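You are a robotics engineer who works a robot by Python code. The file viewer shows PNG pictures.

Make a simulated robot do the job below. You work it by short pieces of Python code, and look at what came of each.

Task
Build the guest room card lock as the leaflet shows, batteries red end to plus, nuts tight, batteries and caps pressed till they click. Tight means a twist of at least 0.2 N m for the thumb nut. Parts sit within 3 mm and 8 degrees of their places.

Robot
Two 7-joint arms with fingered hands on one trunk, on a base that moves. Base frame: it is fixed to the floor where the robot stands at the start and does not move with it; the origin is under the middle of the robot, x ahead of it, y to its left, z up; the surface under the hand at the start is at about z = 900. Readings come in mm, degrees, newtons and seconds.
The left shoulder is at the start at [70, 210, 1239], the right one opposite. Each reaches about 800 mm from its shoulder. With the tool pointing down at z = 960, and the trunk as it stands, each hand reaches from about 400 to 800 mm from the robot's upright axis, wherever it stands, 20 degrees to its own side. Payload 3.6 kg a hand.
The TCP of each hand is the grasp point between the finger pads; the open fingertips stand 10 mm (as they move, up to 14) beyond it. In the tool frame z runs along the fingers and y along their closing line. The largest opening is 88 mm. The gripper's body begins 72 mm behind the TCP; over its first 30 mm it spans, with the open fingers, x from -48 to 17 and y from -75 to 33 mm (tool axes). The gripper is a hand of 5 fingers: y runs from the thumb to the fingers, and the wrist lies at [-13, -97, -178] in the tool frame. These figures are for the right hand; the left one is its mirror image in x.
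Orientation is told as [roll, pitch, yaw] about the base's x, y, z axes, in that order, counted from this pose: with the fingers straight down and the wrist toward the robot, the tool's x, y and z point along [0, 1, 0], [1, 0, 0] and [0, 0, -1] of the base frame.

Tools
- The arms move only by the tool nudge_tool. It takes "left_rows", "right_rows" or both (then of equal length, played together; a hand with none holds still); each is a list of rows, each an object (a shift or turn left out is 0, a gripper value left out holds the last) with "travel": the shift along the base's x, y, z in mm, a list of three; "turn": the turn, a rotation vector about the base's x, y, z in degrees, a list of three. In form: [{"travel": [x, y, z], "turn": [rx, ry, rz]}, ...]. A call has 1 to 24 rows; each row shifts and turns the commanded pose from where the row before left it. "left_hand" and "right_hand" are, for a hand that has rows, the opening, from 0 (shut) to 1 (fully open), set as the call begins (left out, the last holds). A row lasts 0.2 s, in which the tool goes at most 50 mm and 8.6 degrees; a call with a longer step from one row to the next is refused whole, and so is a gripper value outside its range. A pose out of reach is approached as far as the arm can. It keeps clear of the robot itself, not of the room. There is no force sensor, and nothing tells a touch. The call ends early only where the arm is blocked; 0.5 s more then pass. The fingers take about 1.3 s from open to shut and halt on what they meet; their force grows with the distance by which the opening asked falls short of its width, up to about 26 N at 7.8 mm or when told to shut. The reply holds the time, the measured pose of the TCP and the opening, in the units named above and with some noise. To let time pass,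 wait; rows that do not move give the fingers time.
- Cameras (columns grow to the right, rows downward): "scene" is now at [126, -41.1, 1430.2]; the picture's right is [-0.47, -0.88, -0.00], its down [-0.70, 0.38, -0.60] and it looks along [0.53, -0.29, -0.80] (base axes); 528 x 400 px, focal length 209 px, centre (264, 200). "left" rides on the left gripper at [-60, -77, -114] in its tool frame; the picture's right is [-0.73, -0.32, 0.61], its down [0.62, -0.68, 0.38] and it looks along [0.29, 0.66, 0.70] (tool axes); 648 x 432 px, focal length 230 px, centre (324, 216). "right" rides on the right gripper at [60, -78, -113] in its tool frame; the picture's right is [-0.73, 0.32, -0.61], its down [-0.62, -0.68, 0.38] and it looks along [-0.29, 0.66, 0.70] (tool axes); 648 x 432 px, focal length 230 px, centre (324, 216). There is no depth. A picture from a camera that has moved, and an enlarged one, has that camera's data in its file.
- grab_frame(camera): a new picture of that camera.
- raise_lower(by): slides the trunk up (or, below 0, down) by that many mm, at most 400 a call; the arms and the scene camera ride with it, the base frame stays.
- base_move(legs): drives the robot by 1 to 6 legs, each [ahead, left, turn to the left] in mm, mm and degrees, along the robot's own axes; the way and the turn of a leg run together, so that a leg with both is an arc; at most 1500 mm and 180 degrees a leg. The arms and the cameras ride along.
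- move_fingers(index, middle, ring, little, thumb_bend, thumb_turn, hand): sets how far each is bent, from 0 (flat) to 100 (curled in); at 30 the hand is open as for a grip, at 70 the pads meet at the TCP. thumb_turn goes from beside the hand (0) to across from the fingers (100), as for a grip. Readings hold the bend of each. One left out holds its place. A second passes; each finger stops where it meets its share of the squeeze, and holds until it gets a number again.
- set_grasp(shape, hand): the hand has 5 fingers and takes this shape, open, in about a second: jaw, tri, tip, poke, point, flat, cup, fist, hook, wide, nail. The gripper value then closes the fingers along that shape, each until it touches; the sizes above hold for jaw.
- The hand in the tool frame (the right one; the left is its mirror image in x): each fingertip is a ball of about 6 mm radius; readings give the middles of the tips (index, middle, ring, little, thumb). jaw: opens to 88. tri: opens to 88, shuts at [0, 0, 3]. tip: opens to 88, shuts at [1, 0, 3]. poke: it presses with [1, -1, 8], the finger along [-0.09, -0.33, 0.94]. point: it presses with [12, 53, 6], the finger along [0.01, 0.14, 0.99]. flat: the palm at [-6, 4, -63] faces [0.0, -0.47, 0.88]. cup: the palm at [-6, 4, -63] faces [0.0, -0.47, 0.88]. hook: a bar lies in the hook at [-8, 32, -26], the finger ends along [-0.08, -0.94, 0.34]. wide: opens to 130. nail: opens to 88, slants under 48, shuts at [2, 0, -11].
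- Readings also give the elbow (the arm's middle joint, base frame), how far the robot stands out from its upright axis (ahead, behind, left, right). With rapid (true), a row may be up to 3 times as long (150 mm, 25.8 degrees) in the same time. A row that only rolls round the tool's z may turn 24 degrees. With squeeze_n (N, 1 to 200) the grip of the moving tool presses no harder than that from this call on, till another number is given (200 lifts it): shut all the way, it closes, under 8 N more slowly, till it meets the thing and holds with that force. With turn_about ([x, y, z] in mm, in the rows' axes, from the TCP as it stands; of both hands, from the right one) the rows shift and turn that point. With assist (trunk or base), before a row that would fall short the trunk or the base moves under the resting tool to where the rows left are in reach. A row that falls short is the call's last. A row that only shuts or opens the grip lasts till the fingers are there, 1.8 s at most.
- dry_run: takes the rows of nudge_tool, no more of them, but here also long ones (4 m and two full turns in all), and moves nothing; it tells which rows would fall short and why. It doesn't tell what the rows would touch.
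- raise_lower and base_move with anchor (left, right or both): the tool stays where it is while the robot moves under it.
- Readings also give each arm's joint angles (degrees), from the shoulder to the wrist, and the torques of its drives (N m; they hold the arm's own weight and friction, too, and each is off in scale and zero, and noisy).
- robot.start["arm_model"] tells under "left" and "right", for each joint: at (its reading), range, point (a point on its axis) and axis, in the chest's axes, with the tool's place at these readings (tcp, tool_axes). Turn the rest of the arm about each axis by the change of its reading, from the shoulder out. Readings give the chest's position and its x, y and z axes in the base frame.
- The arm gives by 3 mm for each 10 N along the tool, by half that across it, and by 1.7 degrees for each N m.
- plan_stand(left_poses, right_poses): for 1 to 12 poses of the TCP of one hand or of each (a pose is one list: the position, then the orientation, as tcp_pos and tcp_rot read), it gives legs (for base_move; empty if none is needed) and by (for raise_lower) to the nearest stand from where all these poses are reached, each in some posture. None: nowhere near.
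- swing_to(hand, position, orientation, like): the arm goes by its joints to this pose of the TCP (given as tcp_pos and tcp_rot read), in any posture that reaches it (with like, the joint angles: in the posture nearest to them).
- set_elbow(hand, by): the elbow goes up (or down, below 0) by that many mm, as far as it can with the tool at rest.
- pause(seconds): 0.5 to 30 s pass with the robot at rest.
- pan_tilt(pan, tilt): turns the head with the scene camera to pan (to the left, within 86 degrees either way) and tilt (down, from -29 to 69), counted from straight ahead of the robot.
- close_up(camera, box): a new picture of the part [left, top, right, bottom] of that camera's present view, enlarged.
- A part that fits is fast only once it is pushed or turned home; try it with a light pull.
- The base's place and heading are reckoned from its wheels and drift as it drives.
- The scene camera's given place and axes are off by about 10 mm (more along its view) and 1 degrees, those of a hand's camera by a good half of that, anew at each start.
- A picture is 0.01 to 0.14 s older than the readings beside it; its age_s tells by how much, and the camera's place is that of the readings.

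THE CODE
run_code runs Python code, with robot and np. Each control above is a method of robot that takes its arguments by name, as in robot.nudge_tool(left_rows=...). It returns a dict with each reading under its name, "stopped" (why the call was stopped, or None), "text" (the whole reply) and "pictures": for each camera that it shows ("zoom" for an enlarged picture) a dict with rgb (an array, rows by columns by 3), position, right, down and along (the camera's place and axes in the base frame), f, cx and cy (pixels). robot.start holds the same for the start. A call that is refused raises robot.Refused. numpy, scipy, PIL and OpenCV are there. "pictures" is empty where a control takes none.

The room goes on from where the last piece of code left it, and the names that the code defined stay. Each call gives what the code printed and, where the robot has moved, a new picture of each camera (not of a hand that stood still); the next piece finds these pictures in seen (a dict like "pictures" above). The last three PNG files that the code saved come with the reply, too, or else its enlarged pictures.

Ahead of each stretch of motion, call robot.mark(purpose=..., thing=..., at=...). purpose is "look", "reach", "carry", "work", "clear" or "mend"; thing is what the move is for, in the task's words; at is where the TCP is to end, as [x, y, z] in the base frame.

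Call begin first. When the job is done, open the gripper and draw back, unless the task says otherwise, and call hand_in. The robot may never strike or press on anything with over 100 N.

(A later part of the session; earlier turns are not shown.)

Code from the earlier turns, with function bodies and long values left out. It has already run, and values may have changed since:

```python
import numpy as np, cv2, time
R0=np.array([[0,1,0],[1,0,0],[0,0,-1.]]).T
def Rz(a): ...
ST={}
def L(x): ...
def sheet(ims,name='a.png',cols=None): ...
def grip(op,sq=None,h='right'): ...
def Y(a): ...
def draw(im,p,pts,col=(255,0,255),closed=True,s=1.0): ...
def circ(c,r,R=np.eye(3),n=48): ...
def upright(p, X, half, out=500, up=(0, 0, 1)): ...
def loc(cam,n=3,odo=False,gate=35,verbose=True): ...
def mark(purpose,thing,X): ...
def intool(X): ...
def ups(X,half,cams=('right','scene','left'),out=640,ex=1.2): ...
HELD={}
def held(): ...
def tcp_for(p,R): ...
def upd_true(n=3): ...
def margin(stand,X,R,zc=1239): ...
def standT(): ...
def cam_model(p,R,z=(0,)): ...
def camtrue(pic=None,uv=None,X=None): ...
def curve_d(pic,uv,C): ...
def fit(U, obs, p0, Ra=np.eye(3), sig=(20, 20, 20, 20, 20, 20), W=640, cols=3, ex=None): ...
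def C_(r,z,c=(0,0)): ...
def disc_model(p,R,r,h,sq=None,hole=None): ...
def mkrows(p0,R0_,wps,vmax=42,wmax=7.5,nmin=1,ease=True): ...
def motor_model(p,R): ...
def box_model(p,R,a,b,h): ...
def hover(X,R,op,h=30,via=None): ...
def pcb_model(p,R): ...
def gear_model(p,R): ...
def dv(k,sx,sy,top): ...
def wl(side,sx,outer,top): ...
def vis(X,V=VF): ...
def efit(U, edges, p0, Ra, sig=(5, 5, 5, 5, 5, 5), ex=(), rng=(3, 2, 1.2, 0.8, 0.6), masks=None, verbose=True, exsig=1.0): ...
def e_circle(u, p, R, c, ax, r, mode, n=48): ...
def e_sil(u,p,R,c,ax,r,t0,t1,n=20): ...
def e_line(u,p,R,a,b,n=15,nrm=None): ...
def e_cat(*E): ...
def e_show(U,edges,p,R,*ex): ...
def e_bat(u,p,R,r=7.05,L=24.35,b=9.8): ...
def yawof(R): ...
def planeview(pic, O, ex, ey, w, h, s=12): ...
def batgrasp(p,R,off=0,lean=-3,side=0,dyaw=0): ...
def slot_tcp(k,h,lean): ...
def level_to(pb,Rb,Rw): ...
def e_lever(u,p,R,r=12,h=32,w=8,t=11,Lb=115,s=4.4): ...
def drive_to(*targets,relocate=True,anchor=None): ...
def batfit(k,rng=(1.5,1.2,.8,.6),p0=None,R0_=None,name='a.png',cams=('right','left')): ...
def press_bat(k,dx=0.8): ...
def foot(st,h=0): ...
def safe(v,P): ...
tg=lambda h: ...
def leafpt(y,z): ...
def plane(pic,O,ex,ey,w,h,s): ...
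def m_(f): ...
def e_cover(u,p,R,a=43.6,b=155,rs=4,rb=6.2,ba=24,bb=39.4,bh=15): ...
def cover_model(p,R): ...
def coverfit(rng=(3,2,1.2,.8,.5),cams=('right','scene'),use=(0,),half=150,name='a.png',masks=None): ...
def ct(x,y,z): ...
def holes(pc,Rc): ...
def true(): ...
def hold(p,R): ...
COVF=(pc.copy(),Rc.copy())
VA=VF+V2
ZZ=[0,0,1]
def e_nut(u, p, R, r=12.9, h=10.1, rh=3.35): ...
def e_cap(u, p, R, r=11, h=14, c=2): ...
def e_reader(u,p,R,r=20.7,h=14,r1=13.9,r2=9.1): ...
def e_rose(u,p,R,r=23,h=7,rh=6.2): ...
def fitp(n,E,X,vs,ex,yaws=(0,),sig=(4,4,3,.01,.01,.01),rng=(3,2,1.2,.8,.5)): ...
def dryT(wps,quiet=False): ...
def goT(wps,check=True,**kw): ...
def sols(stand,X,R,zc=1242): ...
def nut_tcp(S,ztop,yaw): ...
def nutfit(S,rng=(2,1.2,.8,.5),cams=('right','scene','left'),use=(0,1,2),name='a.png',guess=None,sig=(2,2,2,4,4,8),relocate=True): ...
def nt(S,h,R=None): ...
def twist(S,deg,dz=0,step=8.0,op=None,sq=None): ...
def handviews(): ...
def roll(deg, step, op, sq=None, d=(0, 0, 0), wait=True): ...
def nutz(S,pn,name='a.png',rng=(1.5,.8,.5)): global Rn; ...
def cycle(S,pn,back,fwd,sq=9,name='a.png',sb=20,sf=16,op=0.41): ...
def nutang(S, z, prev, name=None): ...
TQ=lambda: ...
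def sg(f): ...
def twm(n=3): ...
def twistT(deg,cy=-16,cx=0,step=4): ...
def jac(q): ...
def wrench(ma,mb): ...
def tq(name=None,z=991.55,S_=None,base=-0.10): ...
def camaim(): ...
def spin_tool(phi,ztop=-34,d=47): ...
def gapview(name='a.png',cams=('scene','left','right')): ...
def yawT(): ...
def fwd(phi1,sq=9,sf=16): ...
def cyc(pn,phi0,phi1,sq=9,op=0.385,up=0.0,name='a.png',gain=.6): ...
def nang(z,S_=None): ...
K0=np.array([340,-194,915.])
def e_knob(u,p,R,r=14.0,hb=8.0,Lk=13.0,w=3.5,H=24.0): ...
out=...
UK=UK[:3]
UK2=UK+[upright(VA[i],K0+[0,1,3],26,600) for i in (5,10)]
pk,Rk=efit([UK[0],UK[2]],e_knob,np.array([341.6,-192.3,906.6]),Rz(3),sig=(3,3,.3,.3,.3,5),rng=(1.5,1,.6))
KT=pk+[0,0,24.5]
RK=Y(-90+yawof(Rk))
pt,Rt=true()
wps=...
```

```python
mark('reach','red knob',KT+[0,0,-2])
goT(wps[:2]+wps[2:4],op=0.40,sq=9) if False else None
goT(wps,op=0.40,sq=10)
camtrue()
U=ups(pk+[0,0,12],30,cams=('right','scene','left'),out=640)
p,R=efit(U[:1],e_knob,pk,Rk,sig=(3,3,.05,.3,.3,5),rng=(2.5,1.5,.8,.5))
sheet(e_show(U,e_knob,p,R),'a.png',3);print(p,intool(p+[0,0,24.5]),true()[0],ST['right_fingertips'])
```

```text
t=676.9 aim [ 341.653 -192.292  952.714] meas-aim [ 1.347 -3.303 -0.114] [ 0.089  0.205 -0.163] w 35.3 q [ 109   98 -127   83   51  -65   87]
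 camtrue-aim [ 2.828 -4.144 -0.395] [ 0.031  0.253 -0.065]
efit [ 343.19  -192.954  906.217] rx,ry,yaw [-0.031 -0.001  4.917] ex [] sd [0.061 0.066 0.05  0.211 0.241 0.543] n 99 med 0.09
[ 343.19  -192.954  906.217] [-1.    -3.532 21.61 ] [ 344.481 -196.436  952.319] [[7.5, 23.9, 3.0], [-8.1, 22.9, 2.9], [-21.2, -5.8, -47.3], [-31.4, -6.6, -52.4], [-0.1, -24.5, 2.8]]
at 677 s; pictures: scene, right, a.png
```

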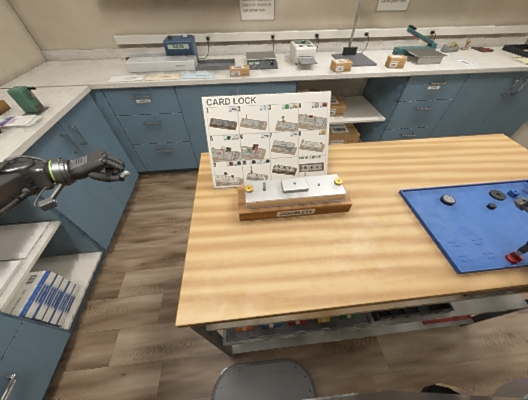

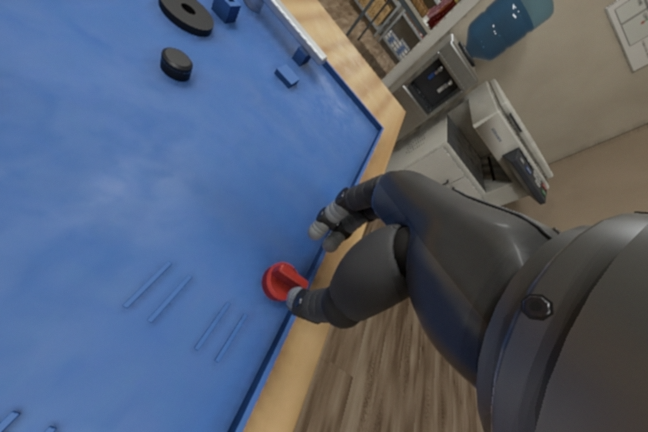

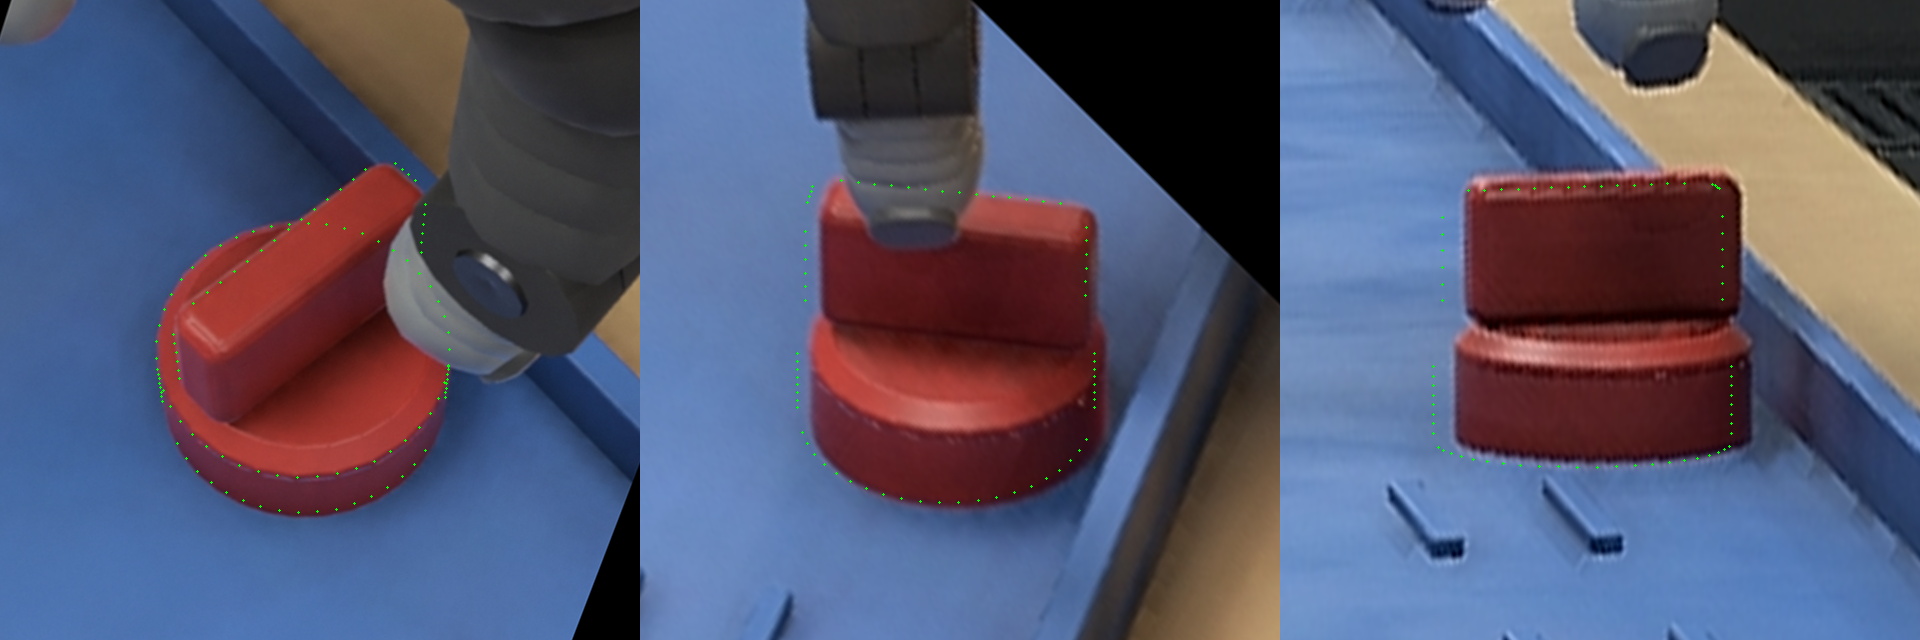

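```python
e_knob.__defaults__=(14.0,8.0,13.2,3.0,25.0)
pk,Rk=efit(U[:1],e_knob,np.r_[p[:2],906.7],R,sig=(3,3,.05,.3,.3,5),rng=(1.5,.8,.5))
RK=Y(-90+yawof(Rk));g=pk+[0,0,25-2.3]-RK@np.array([-0.6,-0.5,0])
goT([(g+[0,0,9],RK,18),(g,RK,7)],op=0.27)
camtrue();U=ups(pk+[0,0,12],30,cams=('right','left'),out=640)
p,R=efit(U[:1],e_knob,pk,Rk,sig=(3,3,.05,.3,.3,5),rng=(2.5,1.5,.8,.5))
sheet(e_show(U,e_knob,p,R),'a.png',2);print(p,intool(p+[0,0,25]),true()[0],ST['right_fingertips'])
```

```text
efit [ 343.329 -192.644  906.699] rx,ry,yaw [ 0.11  -0.156  3.771] ex [] sd [0.062 0.065 0.05  0.199 0.245 0.542] n 98 med 0.08
t=678.0 aim [ 343.961 -193.103  929.399] meas-aim [-1.623  1.515 -0.299] [-0.492 -0.133  0.135] w 24.5 q [ 106   96 -130   82   50  -61   91]
 camtrue-aim [-0.954  1.899 -0.261] [-0.474 -0.164 -0.087]
efit [ 341.855 -190.921  906.704] rx,ry,yaw [ 0.129 -0.342  2.613] ex [] sd [0.063 0.074 0.049 0.217 0.236 0.641] n 93 med 0.11
[ 341.855 -190.921  906.704] [-1.125 -0.335 -2.572] [ 343.007 -191.204  929.138] [[6.6, 18.2, 2.8], [-8.0, 18.1, 4.0], [-21.2, -5.8, -47.3], [-29.2, -6.8, -52.1], [0.2, -17.2, 1.8]]
at 678 s; pictures: scene, right, a.png
```

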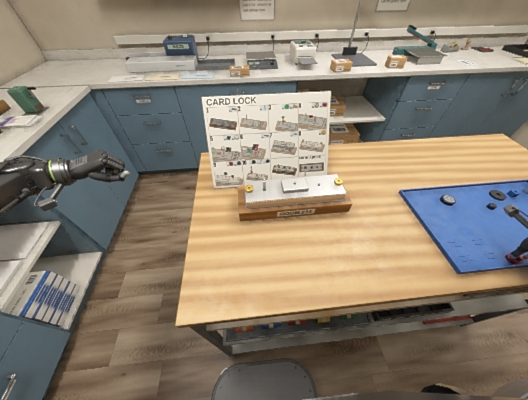

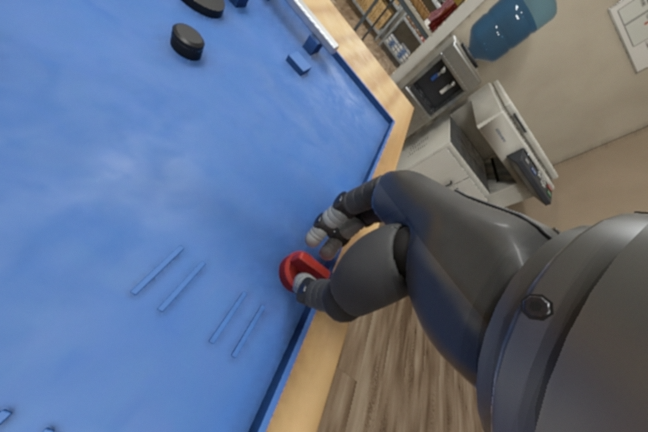

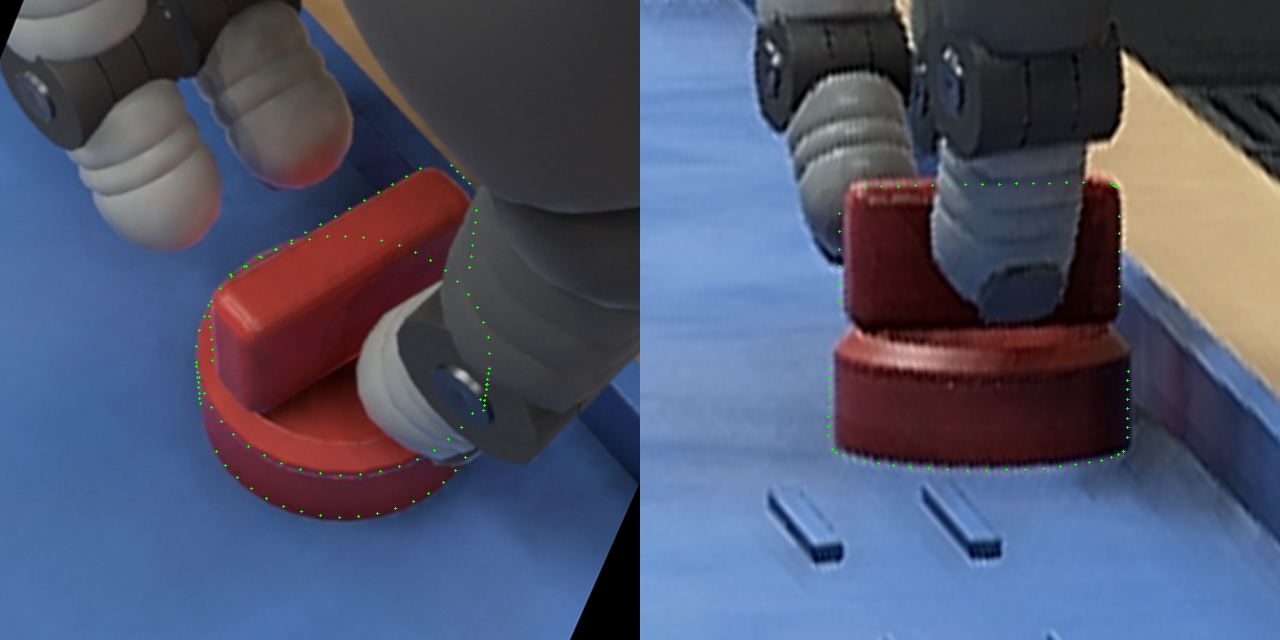

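```python
grip(0,9)
mark('carry','red knob',[609,289,1000])
pt,Rt=true();pk0=p.copy()
goT([(pt+[0,0,12],Rt,10),(pt+[4,6,36],Rt,22)])
camtrue();pt2,Rt2=true()
U=ups(pt2+[0,0,-12],30,cams=('right','left'),out=640)
p,R=efit(U[:1],e_knob,pk0+(pt2-pt),R,sig=(3,3,2,3,3,5),rng=(2.5,1.5,.8,.5))
sheet(e_show(U,e_knob,p,R),'a.png',2);print(p,intool(p+R@[0,0,25]),R[:,2]);hold(p,R);HK=dict(HELD)
print(COVF)
loc('scene',3);loc('left',3)
NR=np.array([609.77,227.4,991.6])
UL=ups(NR+[0,0,-6],24,cams=('scene','left'),out=600)
pr,Rr=efit(UL,e_nut,NR,Rz(21),sig=(3,3,1,.5,.5,10),rng=(2.5,1.5,.8,.5));sheet(e_show(UL,e_nut,pr,Rr),'b.png',2)
```

```text
grip w 4.3 tips [[8.1, 6.8, 2.9], [-7.1, 6.1, 3.1], [-21.1, -5.3, -48.5], [-29.8, -6.7, -53.2], [-0.9, -9.5, 2.2]] err [-2.468 -2.729 -1.111]
t=681.1 aim [ 347.007 -185.204  965.138] meas-aim [-2.504  1.049 -2.438] [-0.018  0.032  0.221] w 4.3 q [ 108   99 -123   87   49  -68   88]
 camtrue-aim [-2.725  1.399 -1.261] [-0.027  0.     0.065]
efit [ 344.03  -182.181  941.08 ] rx,ry,yaw [ 2.071 -3.126  0.943] ex [] sd [0.131 0.176 0.33  0.38  0.432 0.789] n 93 med 0.10
[ 344.03  -182.181  941.08 ] [-1.544 -0.782 -2.161] [-0.054 -0.037  0.998]
(array([611.341, 368.007, 977.644]), array([[ 1.   , -0.011, -0.008],
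       [ 0.011,  1.   ,  0.   ],
       [ 0.008, -0.   ,  1.   ]]))
 loc scene n 1402 / 1726 near 0 d [-0.359  0.213  0.152] [ 0.004 -0.002  0.001] sd 0.07
 loc left n 594 / 892 near 340 d [1.181 1.186 0.07 ] [ 0.02   0.048 -0.041] sd 0.09
efit [609.848 227.74  991.626] rx,ry,yaw [-0.04   0.1   23.668] ex [] sd [0.056 0.062 0.038 0.193 0.217 1.187] n 169 med 0.08
at 681 s; pictures: scene, right, a.png, b.png
```

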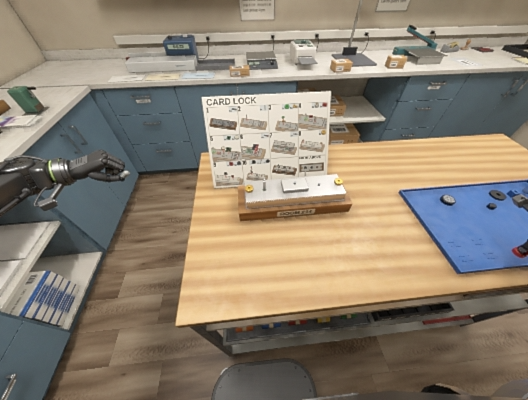

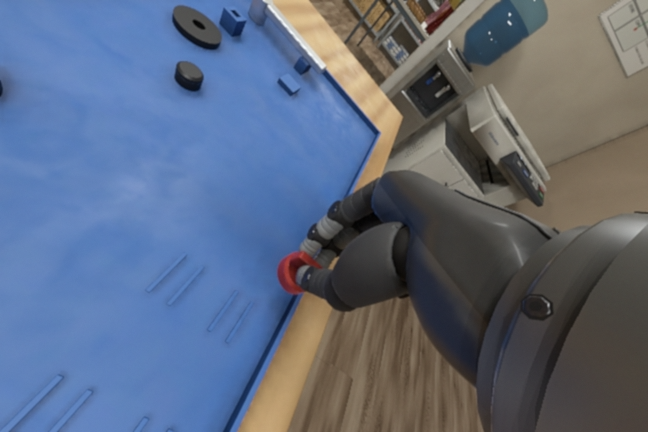

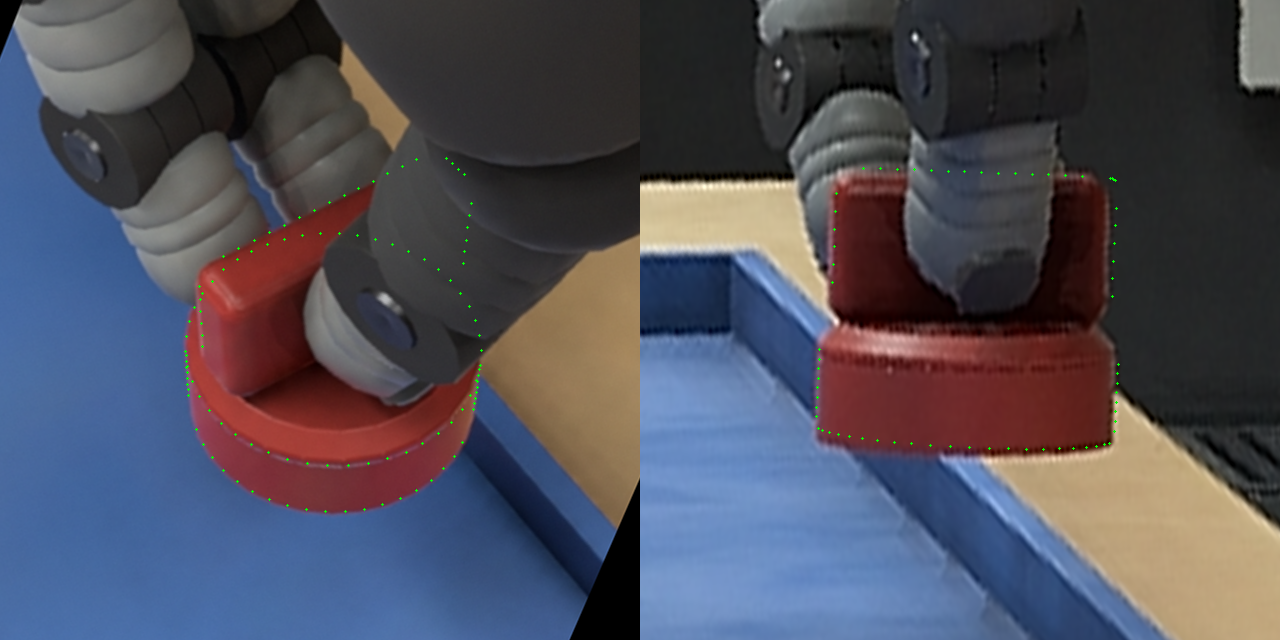

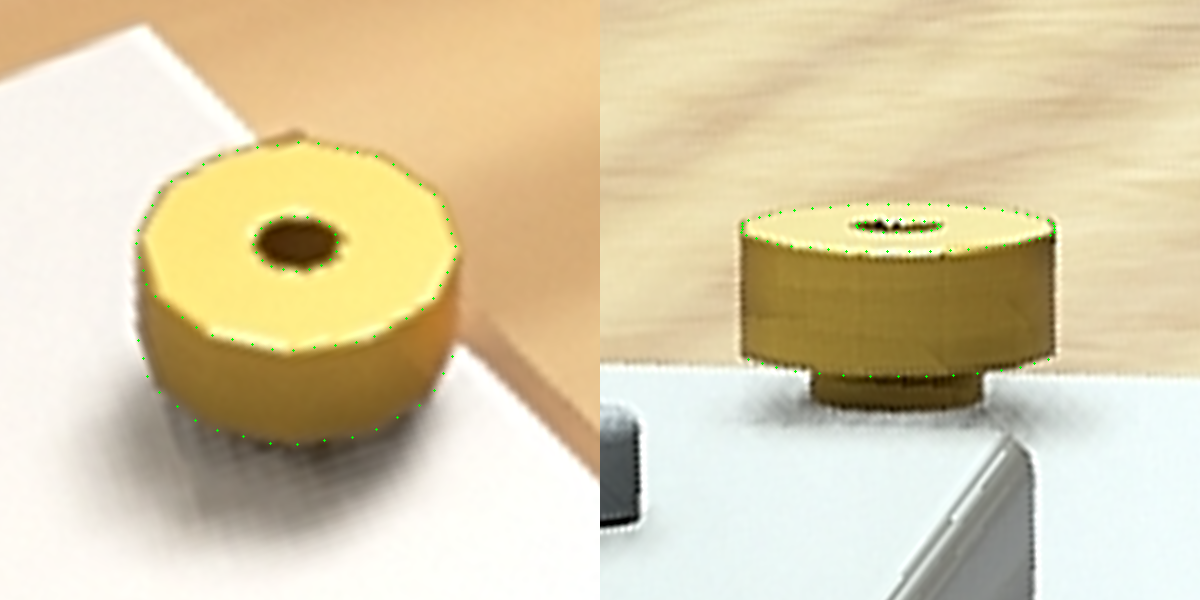

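```python
def e_pin(u,p,R,r=3.3,h=7.0):
    return e_cat(e_sil(u,p,R,[0,0,0],ZZ,r,.8,h-1.2,8),e_circle(u,p,R,[0,0,0],ZZ,r,-1,24),e_circle(u,p,R,[0,0,h-.4],ZZ,r-.3,1,24))
PK=np.array([609.2,289.5,977.65]);PR=np.array([608.2,368.9,992.65]);SP=np.array([607.8,464.5,1024.])
ims=[];UP={}
for nm,X in (('k',PK),('r',PR),('s',SP-[0,0,8])):
    U=ups(X+[0,0,3],12,cams=('scene','left'),out=500);UP[nm]=U
    ims+=e_show(U,e_pin,X,np.eye(3),*((3.3,7) if nm!='s' else (3,8)))
sheet([ims[i] for i in (0,2,4,1,3,5)],'a.png',3)
```

```text
at 681 s; pictures: a.png
```

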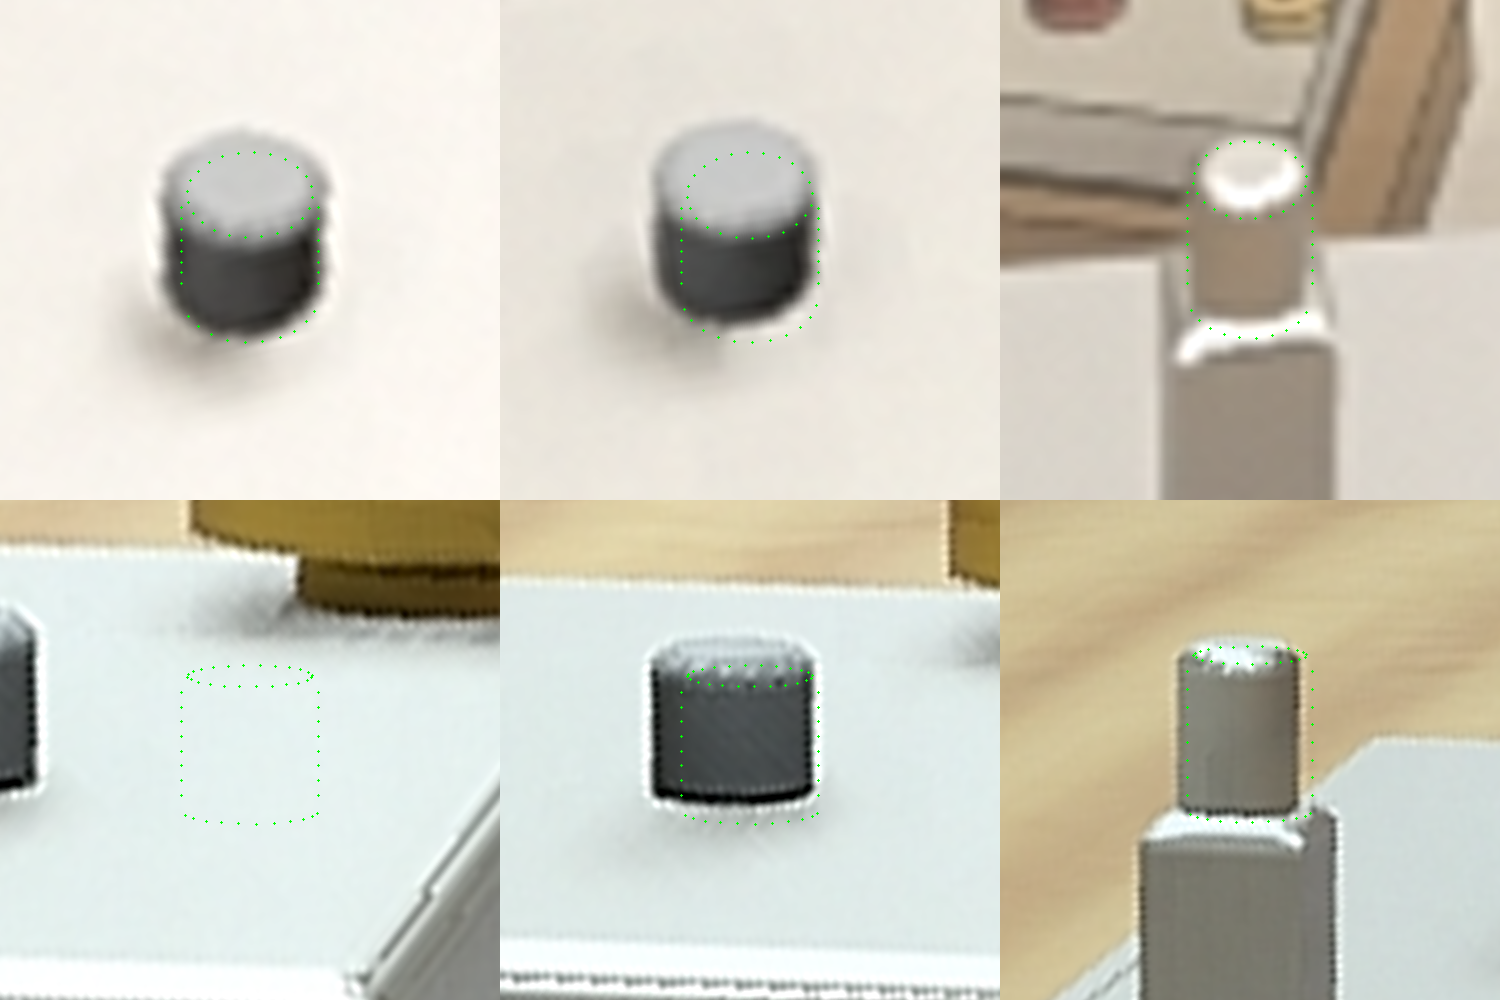

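```python
e_pin.__defaults__=(3.9,7.0)
PR,_=efit(UP['r'],e_pin,PR+[.8,.5,.9],np.eye(3),sig=(2,2,2,.1,.1,.1),rng=(1.2,.8,.5))
PK,_=efit(UP['k'][:1],e_pin,PK+[.5,.1,0],np.eye(3),sig=(2,2,.05,.1,.1,.1),rng=(1.2,.8,.5))
e_spin=lambda u,p,R: e_pin(u,p,R,3.0,8.0)
ps,_=efit(UP['s'],e_spin,SP+[.5,0,-7.8],np.eye(3),sig=(2,2,2,.1,.1,.1),rng=(1.2,.8,.5))
sheet(e_show(UP['r'],e_pin,PR,np.eye(3))+e_show(UP['k'][:1],e_pin,PK,np.eye(3))+e_show(UP['s'],e_spin,ps,np.eye(3)),'a.png',3)
print(PK,PR,ps)
```

```text
efit [608.955 369.439 993.798] rx,ry,yaw [-0.013 -0.008  0.   ] ex [] sd [0.056 0.057 0.055 0.1   0.1   0.1  ] n 101 med 0.06
efit [610.177 289.378 977.65 ] rx,ry,yaw [-0.001 -0.005 -0.   ] ex [] sd [0.098 0.066 0.05  0.1   0.1   0.1  ] n 50 med 0.09
efit [ 608.388  464.481 1016.085] rx,ry,yaw [ 0.005 -0.     0.   ] ex [] sd [0.057 0.064 0.052 0.1   0.099 0.1  ] n 100 med 0.11
[610.177 289.378 977.65 ] [608.955 369.439 993.798] [ 608.388  464.481 1016.085]
at 681 s; pictures: a.png
```

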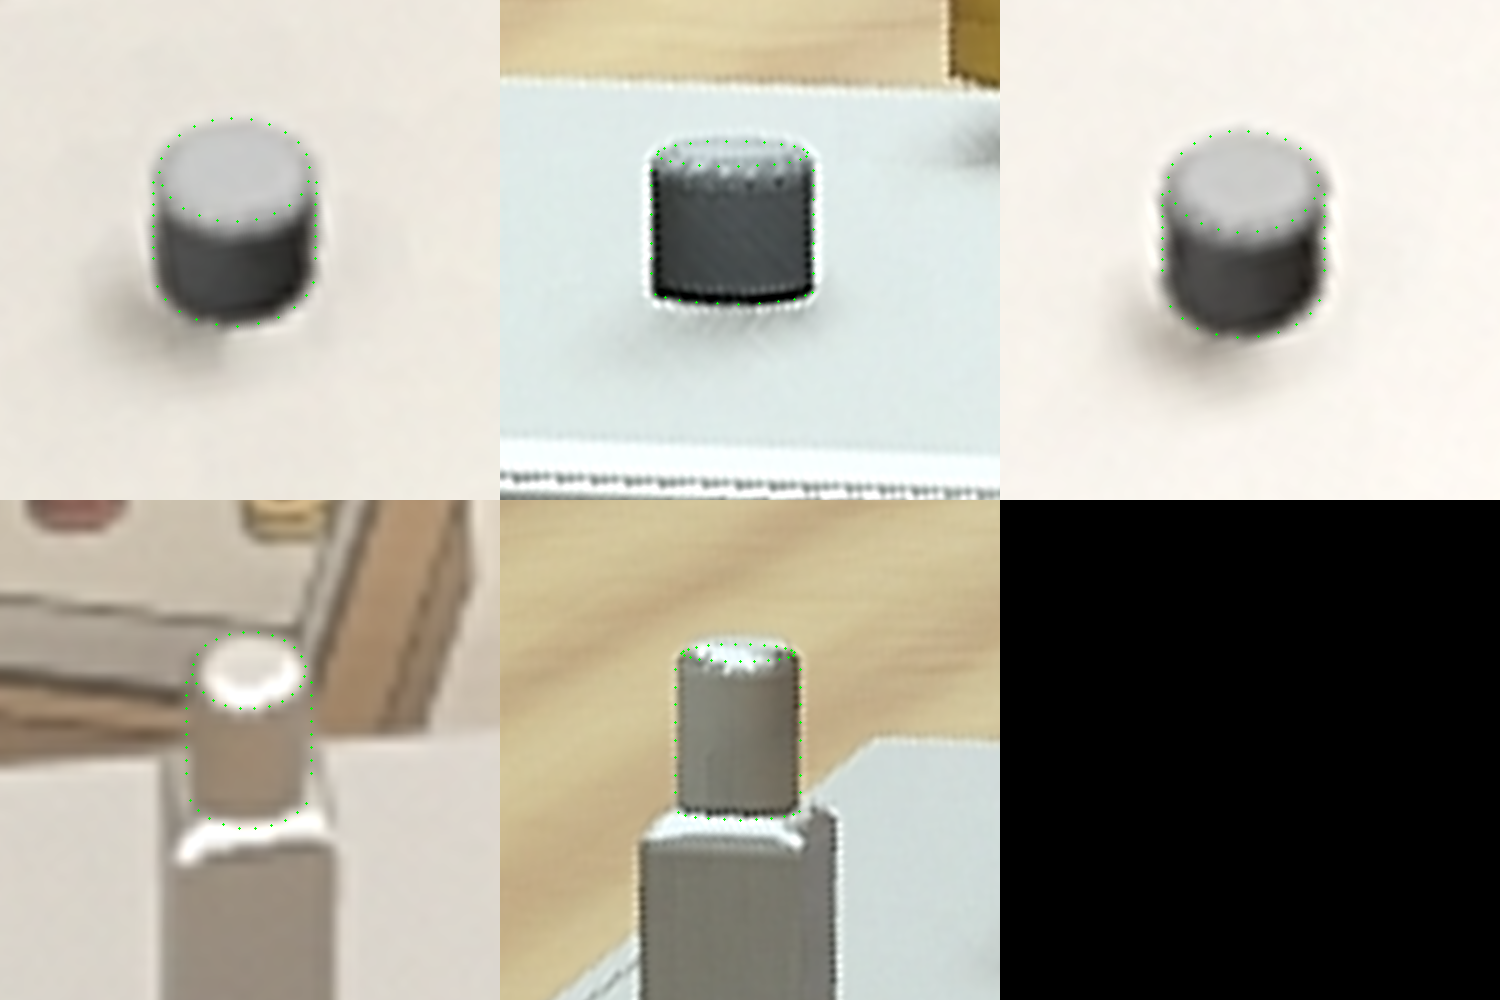

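```python
SP=ps+[0,0,8.1]
pt,Rt=true()
# in-hand pose: level, as the side view showed
pkh=held()[0]+held()[1]@[0,0,18];hold(pkh-[0,0,18.4],Rz(2.5))
g,RP=tcp_for(PK+[0,0,7+6],Rz(90.7));print(g,yawof(RP@R0.T))
mark('carry','red knob',g-[0,0,13])
wps=[(np.array([372,-115,995.]),Y(-62),35),(np.array([470,70,1030.]),Y(-30),48),(np.array([580,240,1048.]),Y(-5),42),(g+[0,0,22],RP,25),(g,RP,10)]
goT(wps)
def pfit(model,tgt,cams=('right','scene','left'),use=(0,1,2),half=28,zc=12,rng=(2,1.2,.8,.5),sig=(2,2,2,3,3,6),name='a.png',guess=None,mk=None):
    upd_true(3);loc('left',2,verbose=False);loc('scene',2,verbose=False)
    pg,Rg=held() if guess is None else guess
    U=ups(pg+[0,0,zc],half,cams=cams,out=640)
    p,R=efit([U[i] for i in use],model,pg,Rg,sig=sig,rng=rng)
    print('part-target',p-tgt,'axis',R[:,2],'in tool',intool(p))
    ims=e_show(U,model,p,R)
    for im,u in zip(ims,U):
        for c in (mk or [circ(tgt+[0,0,7],3.9)]): draw(im,u,c,(255,255,0))
    sheet(ims,name,len(U));globals()['UN']=U;return p,R
p,R=pfit(e_knob,PK);hold(p,R)
```

```text
[ 611.173  290.568 1013.885] 1.9490996894056376
t=686.3 aim [ 611.173  290.568 1013.885] meas-aim [ 0.648 -1.008  1.015] [-0.253  0.602  0.256] w 3.9 q [  99   49 -111   97   62  -52   59]
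 loc right n 687 / 919 near 541 d [ 0.234 -0.405  1.353] [-0.076  0.023 -0.034] sd 0.05
 true-aim [ 0.416 -1.029  1.777] [-0.231  0.571  0.209]
efit [609.73  287.946 992.213] rx,ry,yaw [ 3.45   0.767 85.393] ex [] sd [0.064 0.056 0.053 0.253 0.248 0.363] n 215 med 0.10
part-target [-0.447 -1.431 14.563] axis [0.061 0.008 0.998] in tool [-1.489 -1.889 23.453]
at 686 s; pictures: scene, right, a.png
```

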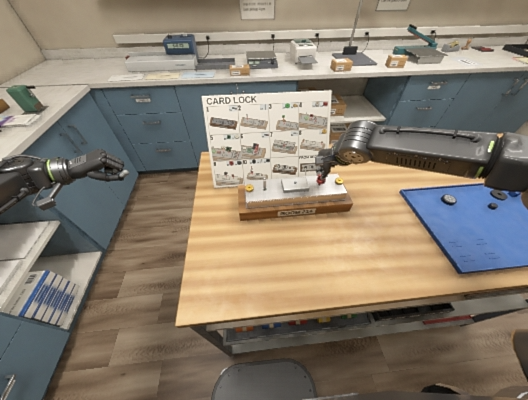

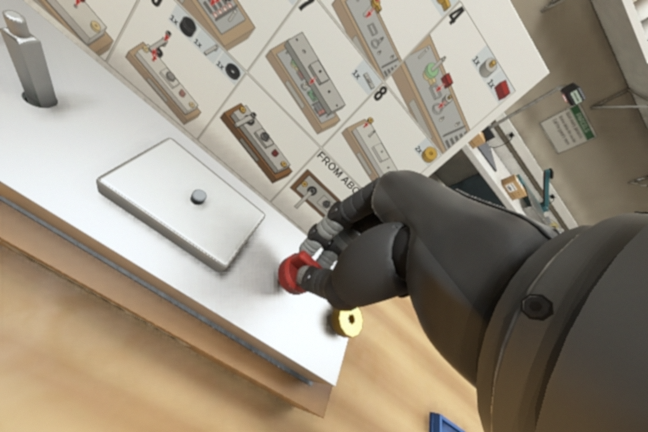

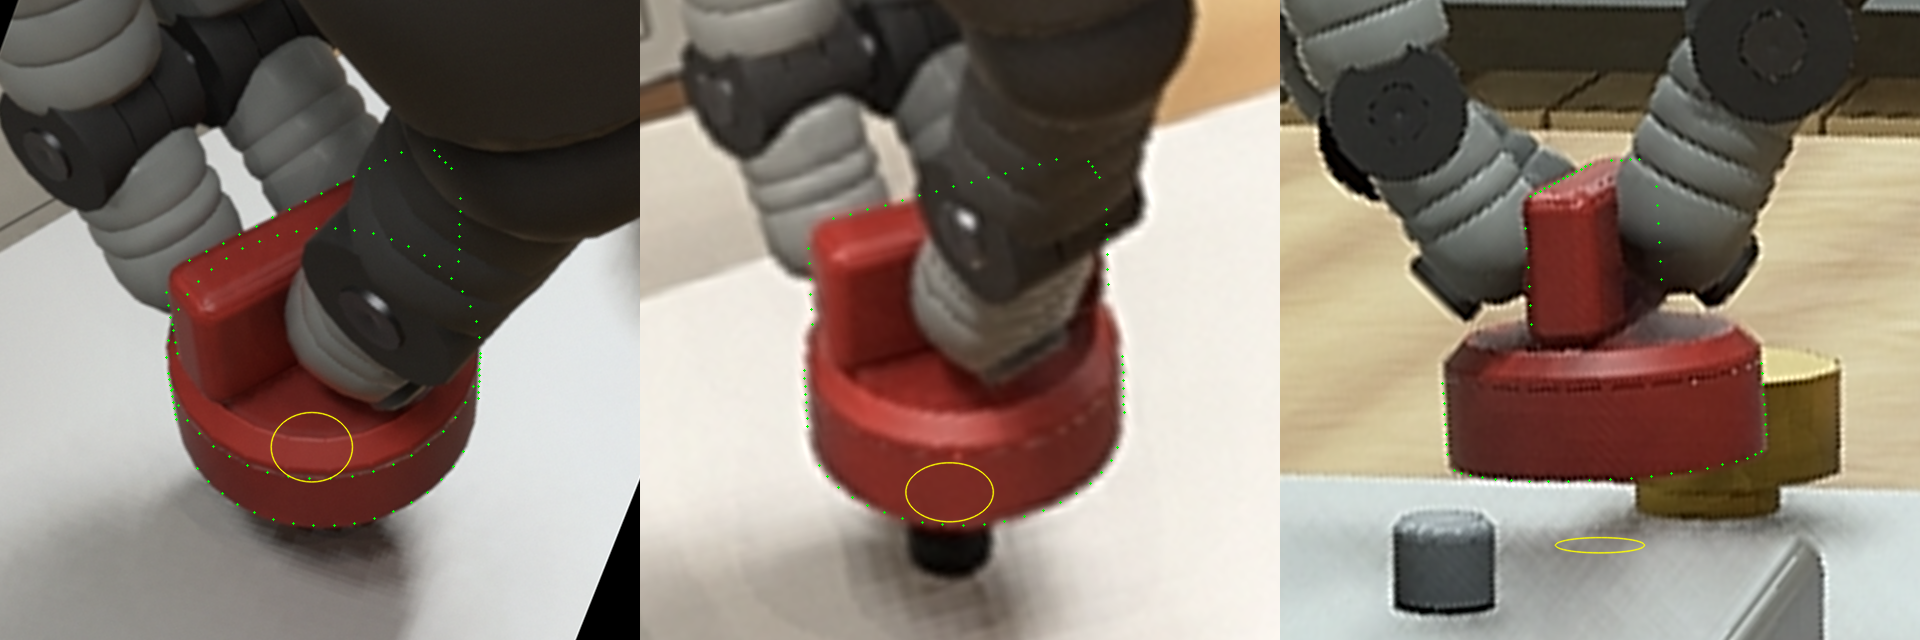

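```python
def toward(P,Rw,h,gain=.85,v=(8,5),pre=3):
    pt,Rt=true();ph,Rh=held()
    tp=np.array(P,float)+[0,0,h];tp[:2]=ph[:2]+gain*(tp-ph)[:2]
    g,R1=tcp_for(tp,Rw);goT([(g+[0,0,pre],R1,v[0]),(g,R1,v[1])])
toward(PK,Rz(90.7),8.3,gain=.9)
p,R=pfit(e_knob,PK);hold(p,R)
```

```text
t=687.3 aim [ 610.424  290.661 1009.481] meas-aim [ 1.509  1.905 -0.581] [ 0.018  0.051 -0.272] w 3.9 q [  97   51 -111   99   58  -46   57]
 loc right n 776 / 1013 near 638 d [0.76  0.364 1.195] [0.007 0.031 0.012] sd 0.05
 true-aim [1.566 0.955 0.149] [ 0.027  0.022 -0.271]
efit [611.58  290.309 986.268] rx,ry,yaw [-0.164 -0.686 89.494] ex [] sd [0.062 0.056 0.061 0.24  0.264 0.347] n 219 med 0.10
part-target [1.403 0.931 8.618] axis [-0.003 -0.012  1.   ] in tool [-1.37  -1.967 23.279]
at 687 s; pictures: scene, right, a.png
```

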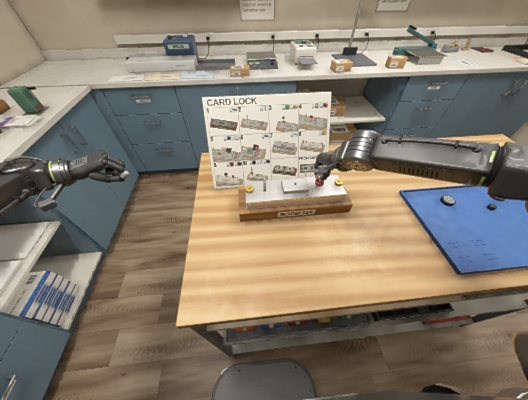

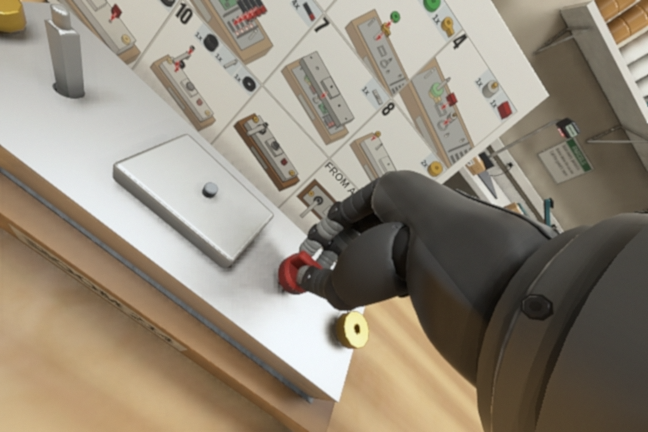

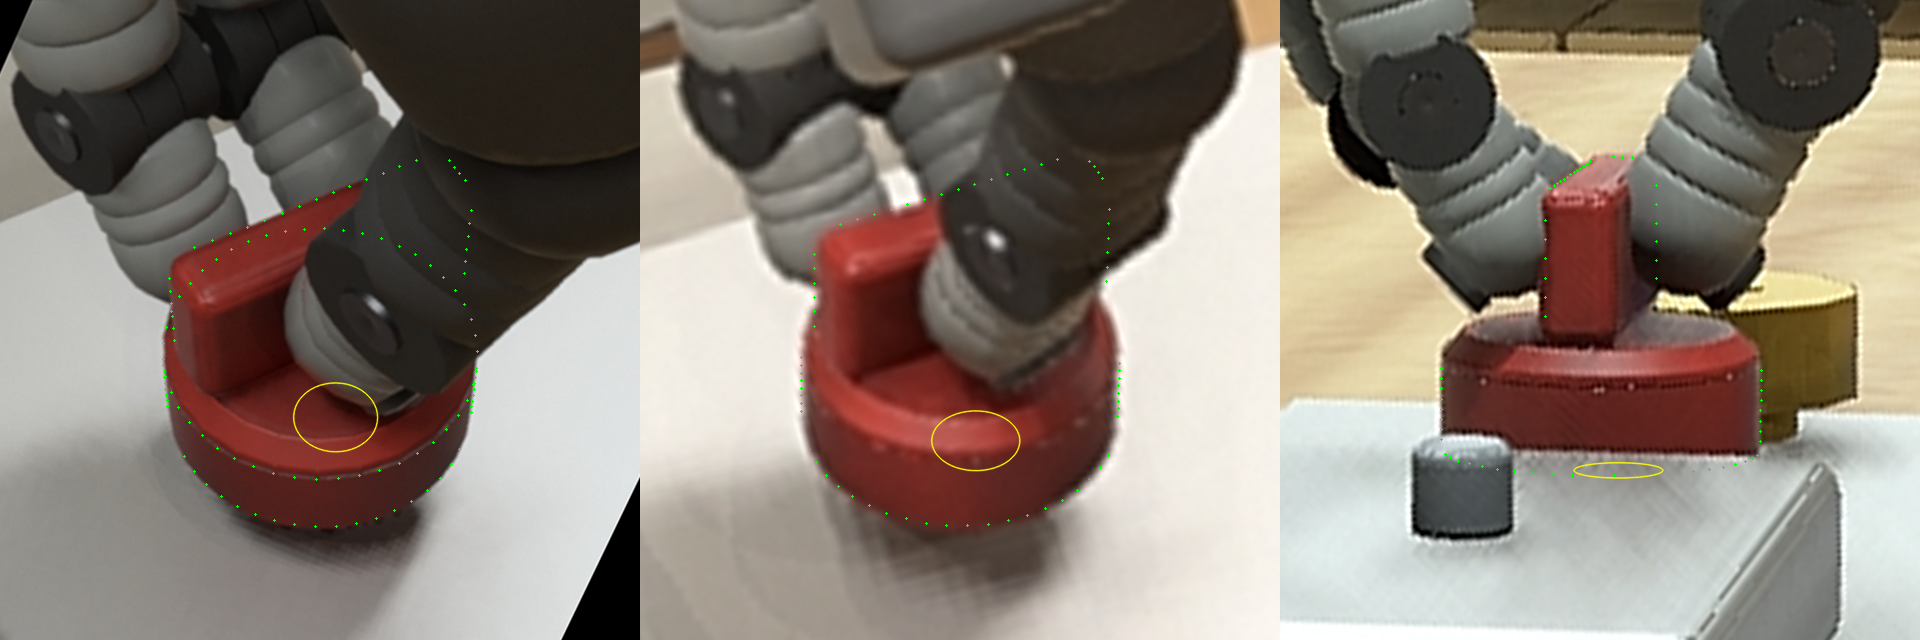

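```python
pt,Rt=true();d=(PK-p)*.7;d[2]=-0.9
goT([(pt+d,Rt,3)])
p,R=pfit(e_knob,PK);hold(p,R)
```

```text
t=687.9 aim [ 611.008  290.965 1008.73 ] meas-aim [-0.32   0.317 -0.43 ] [0.091 0.041 0.005] w 3.9 q [  97   51 -111   99   57  -46   58]
 loc right n 796 / 1036 near 644 d [-0.459 -0.342  0.597] [0.013 0.046 0.013] sd 0.05
 true-aim [-0.202  0.177 -0.258] [ 0.039  0.018 -0.063]
efit [610.369 289.894 985.325] rx,ry,yaw [-0.443 -0.787 89.42 ] ex [] sd [0.068 0.058 0.059 0.254 0.257 0.359] n 216 med 0.11
part-target [0.191 0.517 7.675] axis [-0.008 -0.014  1.   ] in tool [-1.322 -1.967 23.063]
at 688 s; pictures: scene, a.png
```

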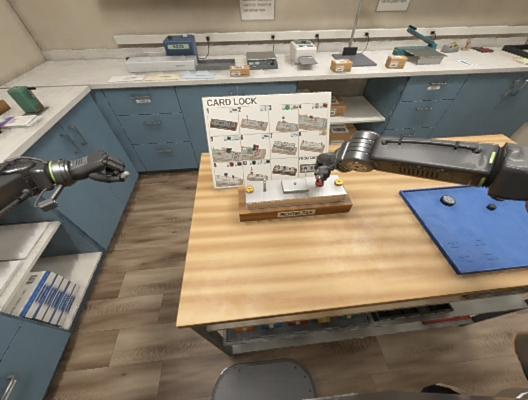

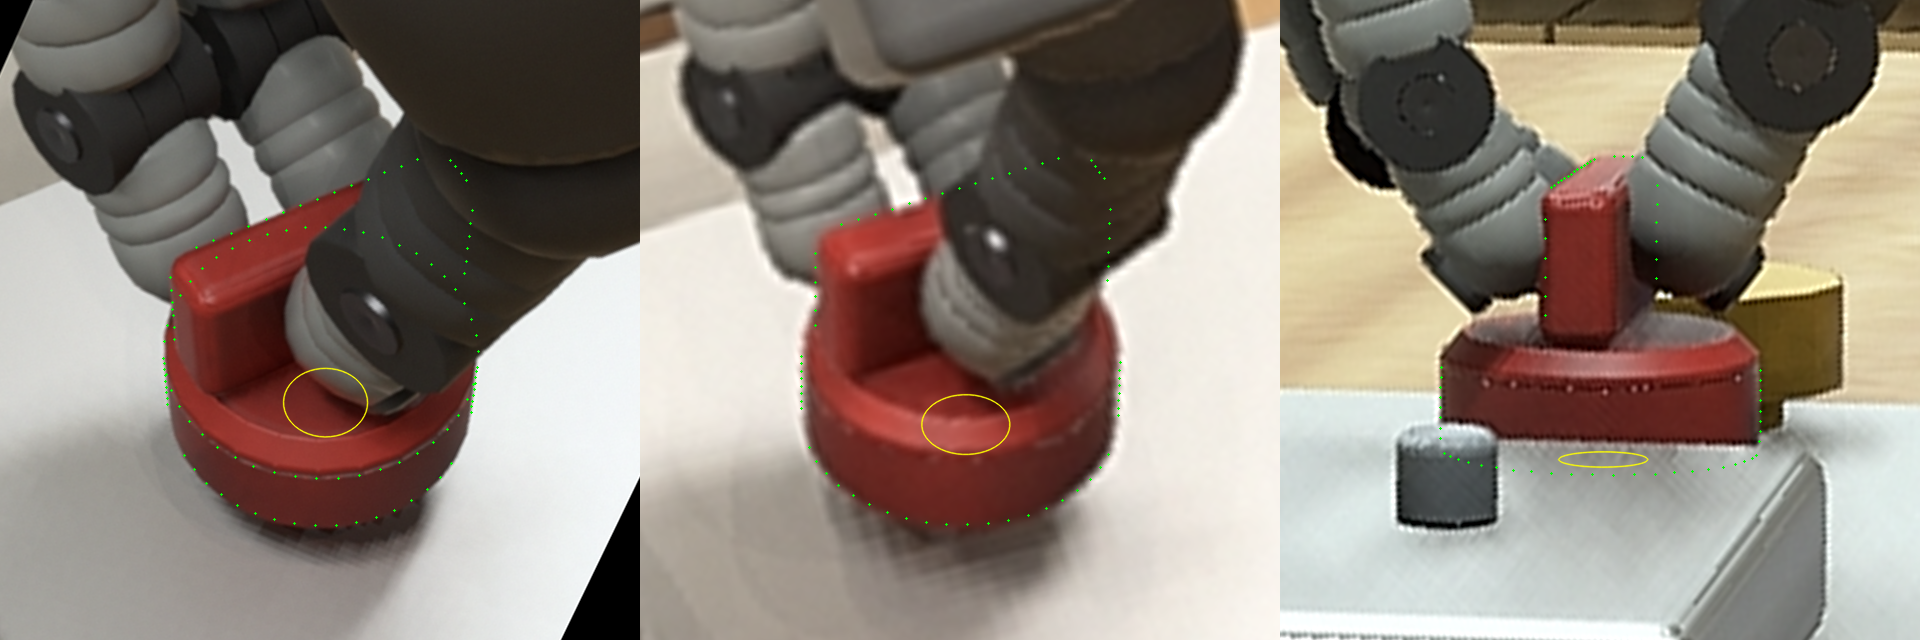

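```python
pt,Rt=true();TQ0=np.array(ST['right_joint torques'])
goT([(pt+[-.1,-.45,-1.2],Rt,3),(pt+[-.1,-.45,-5.0],Rt,3)])
p,R=pfit(e_knob,PK);print(np.array(ST['right_joint torques'])-TQ0)
```

```text
t=688.9 aim [ 610.706  290.692 1003.472] meas-aim [ 0.964 -1.608  0.328] [0.052 0.024 0.068] w 3.8 q [  96   51 -111   99   57  -45   58]
 loc right n 785 / 1023 near 632 d [ 0.276 -0.599  1.018] [0.012 0.047 0.058] sd 0.05
 true-aim [-0.289 -0.659  0.847] [0.027 0.033 0.   ]
efit [610.198 288.874 980.736] rx,ry,yaw [-0.149 -1.143 89.641] ex [] sd [0.079 0.061 0.073 0.298 0.289 0.427] n 196 med 0.13
part-target [ 0.021 -0.503  3.086] axis [-0.003 -0.02   1.   ] in tool [-1.276 -1.754 23.513]
[-0.12 -0.86 -0.17 -0.73 -0.01  0.07 -0.02]
at 689 s; pictures: scene, right, a.png
```

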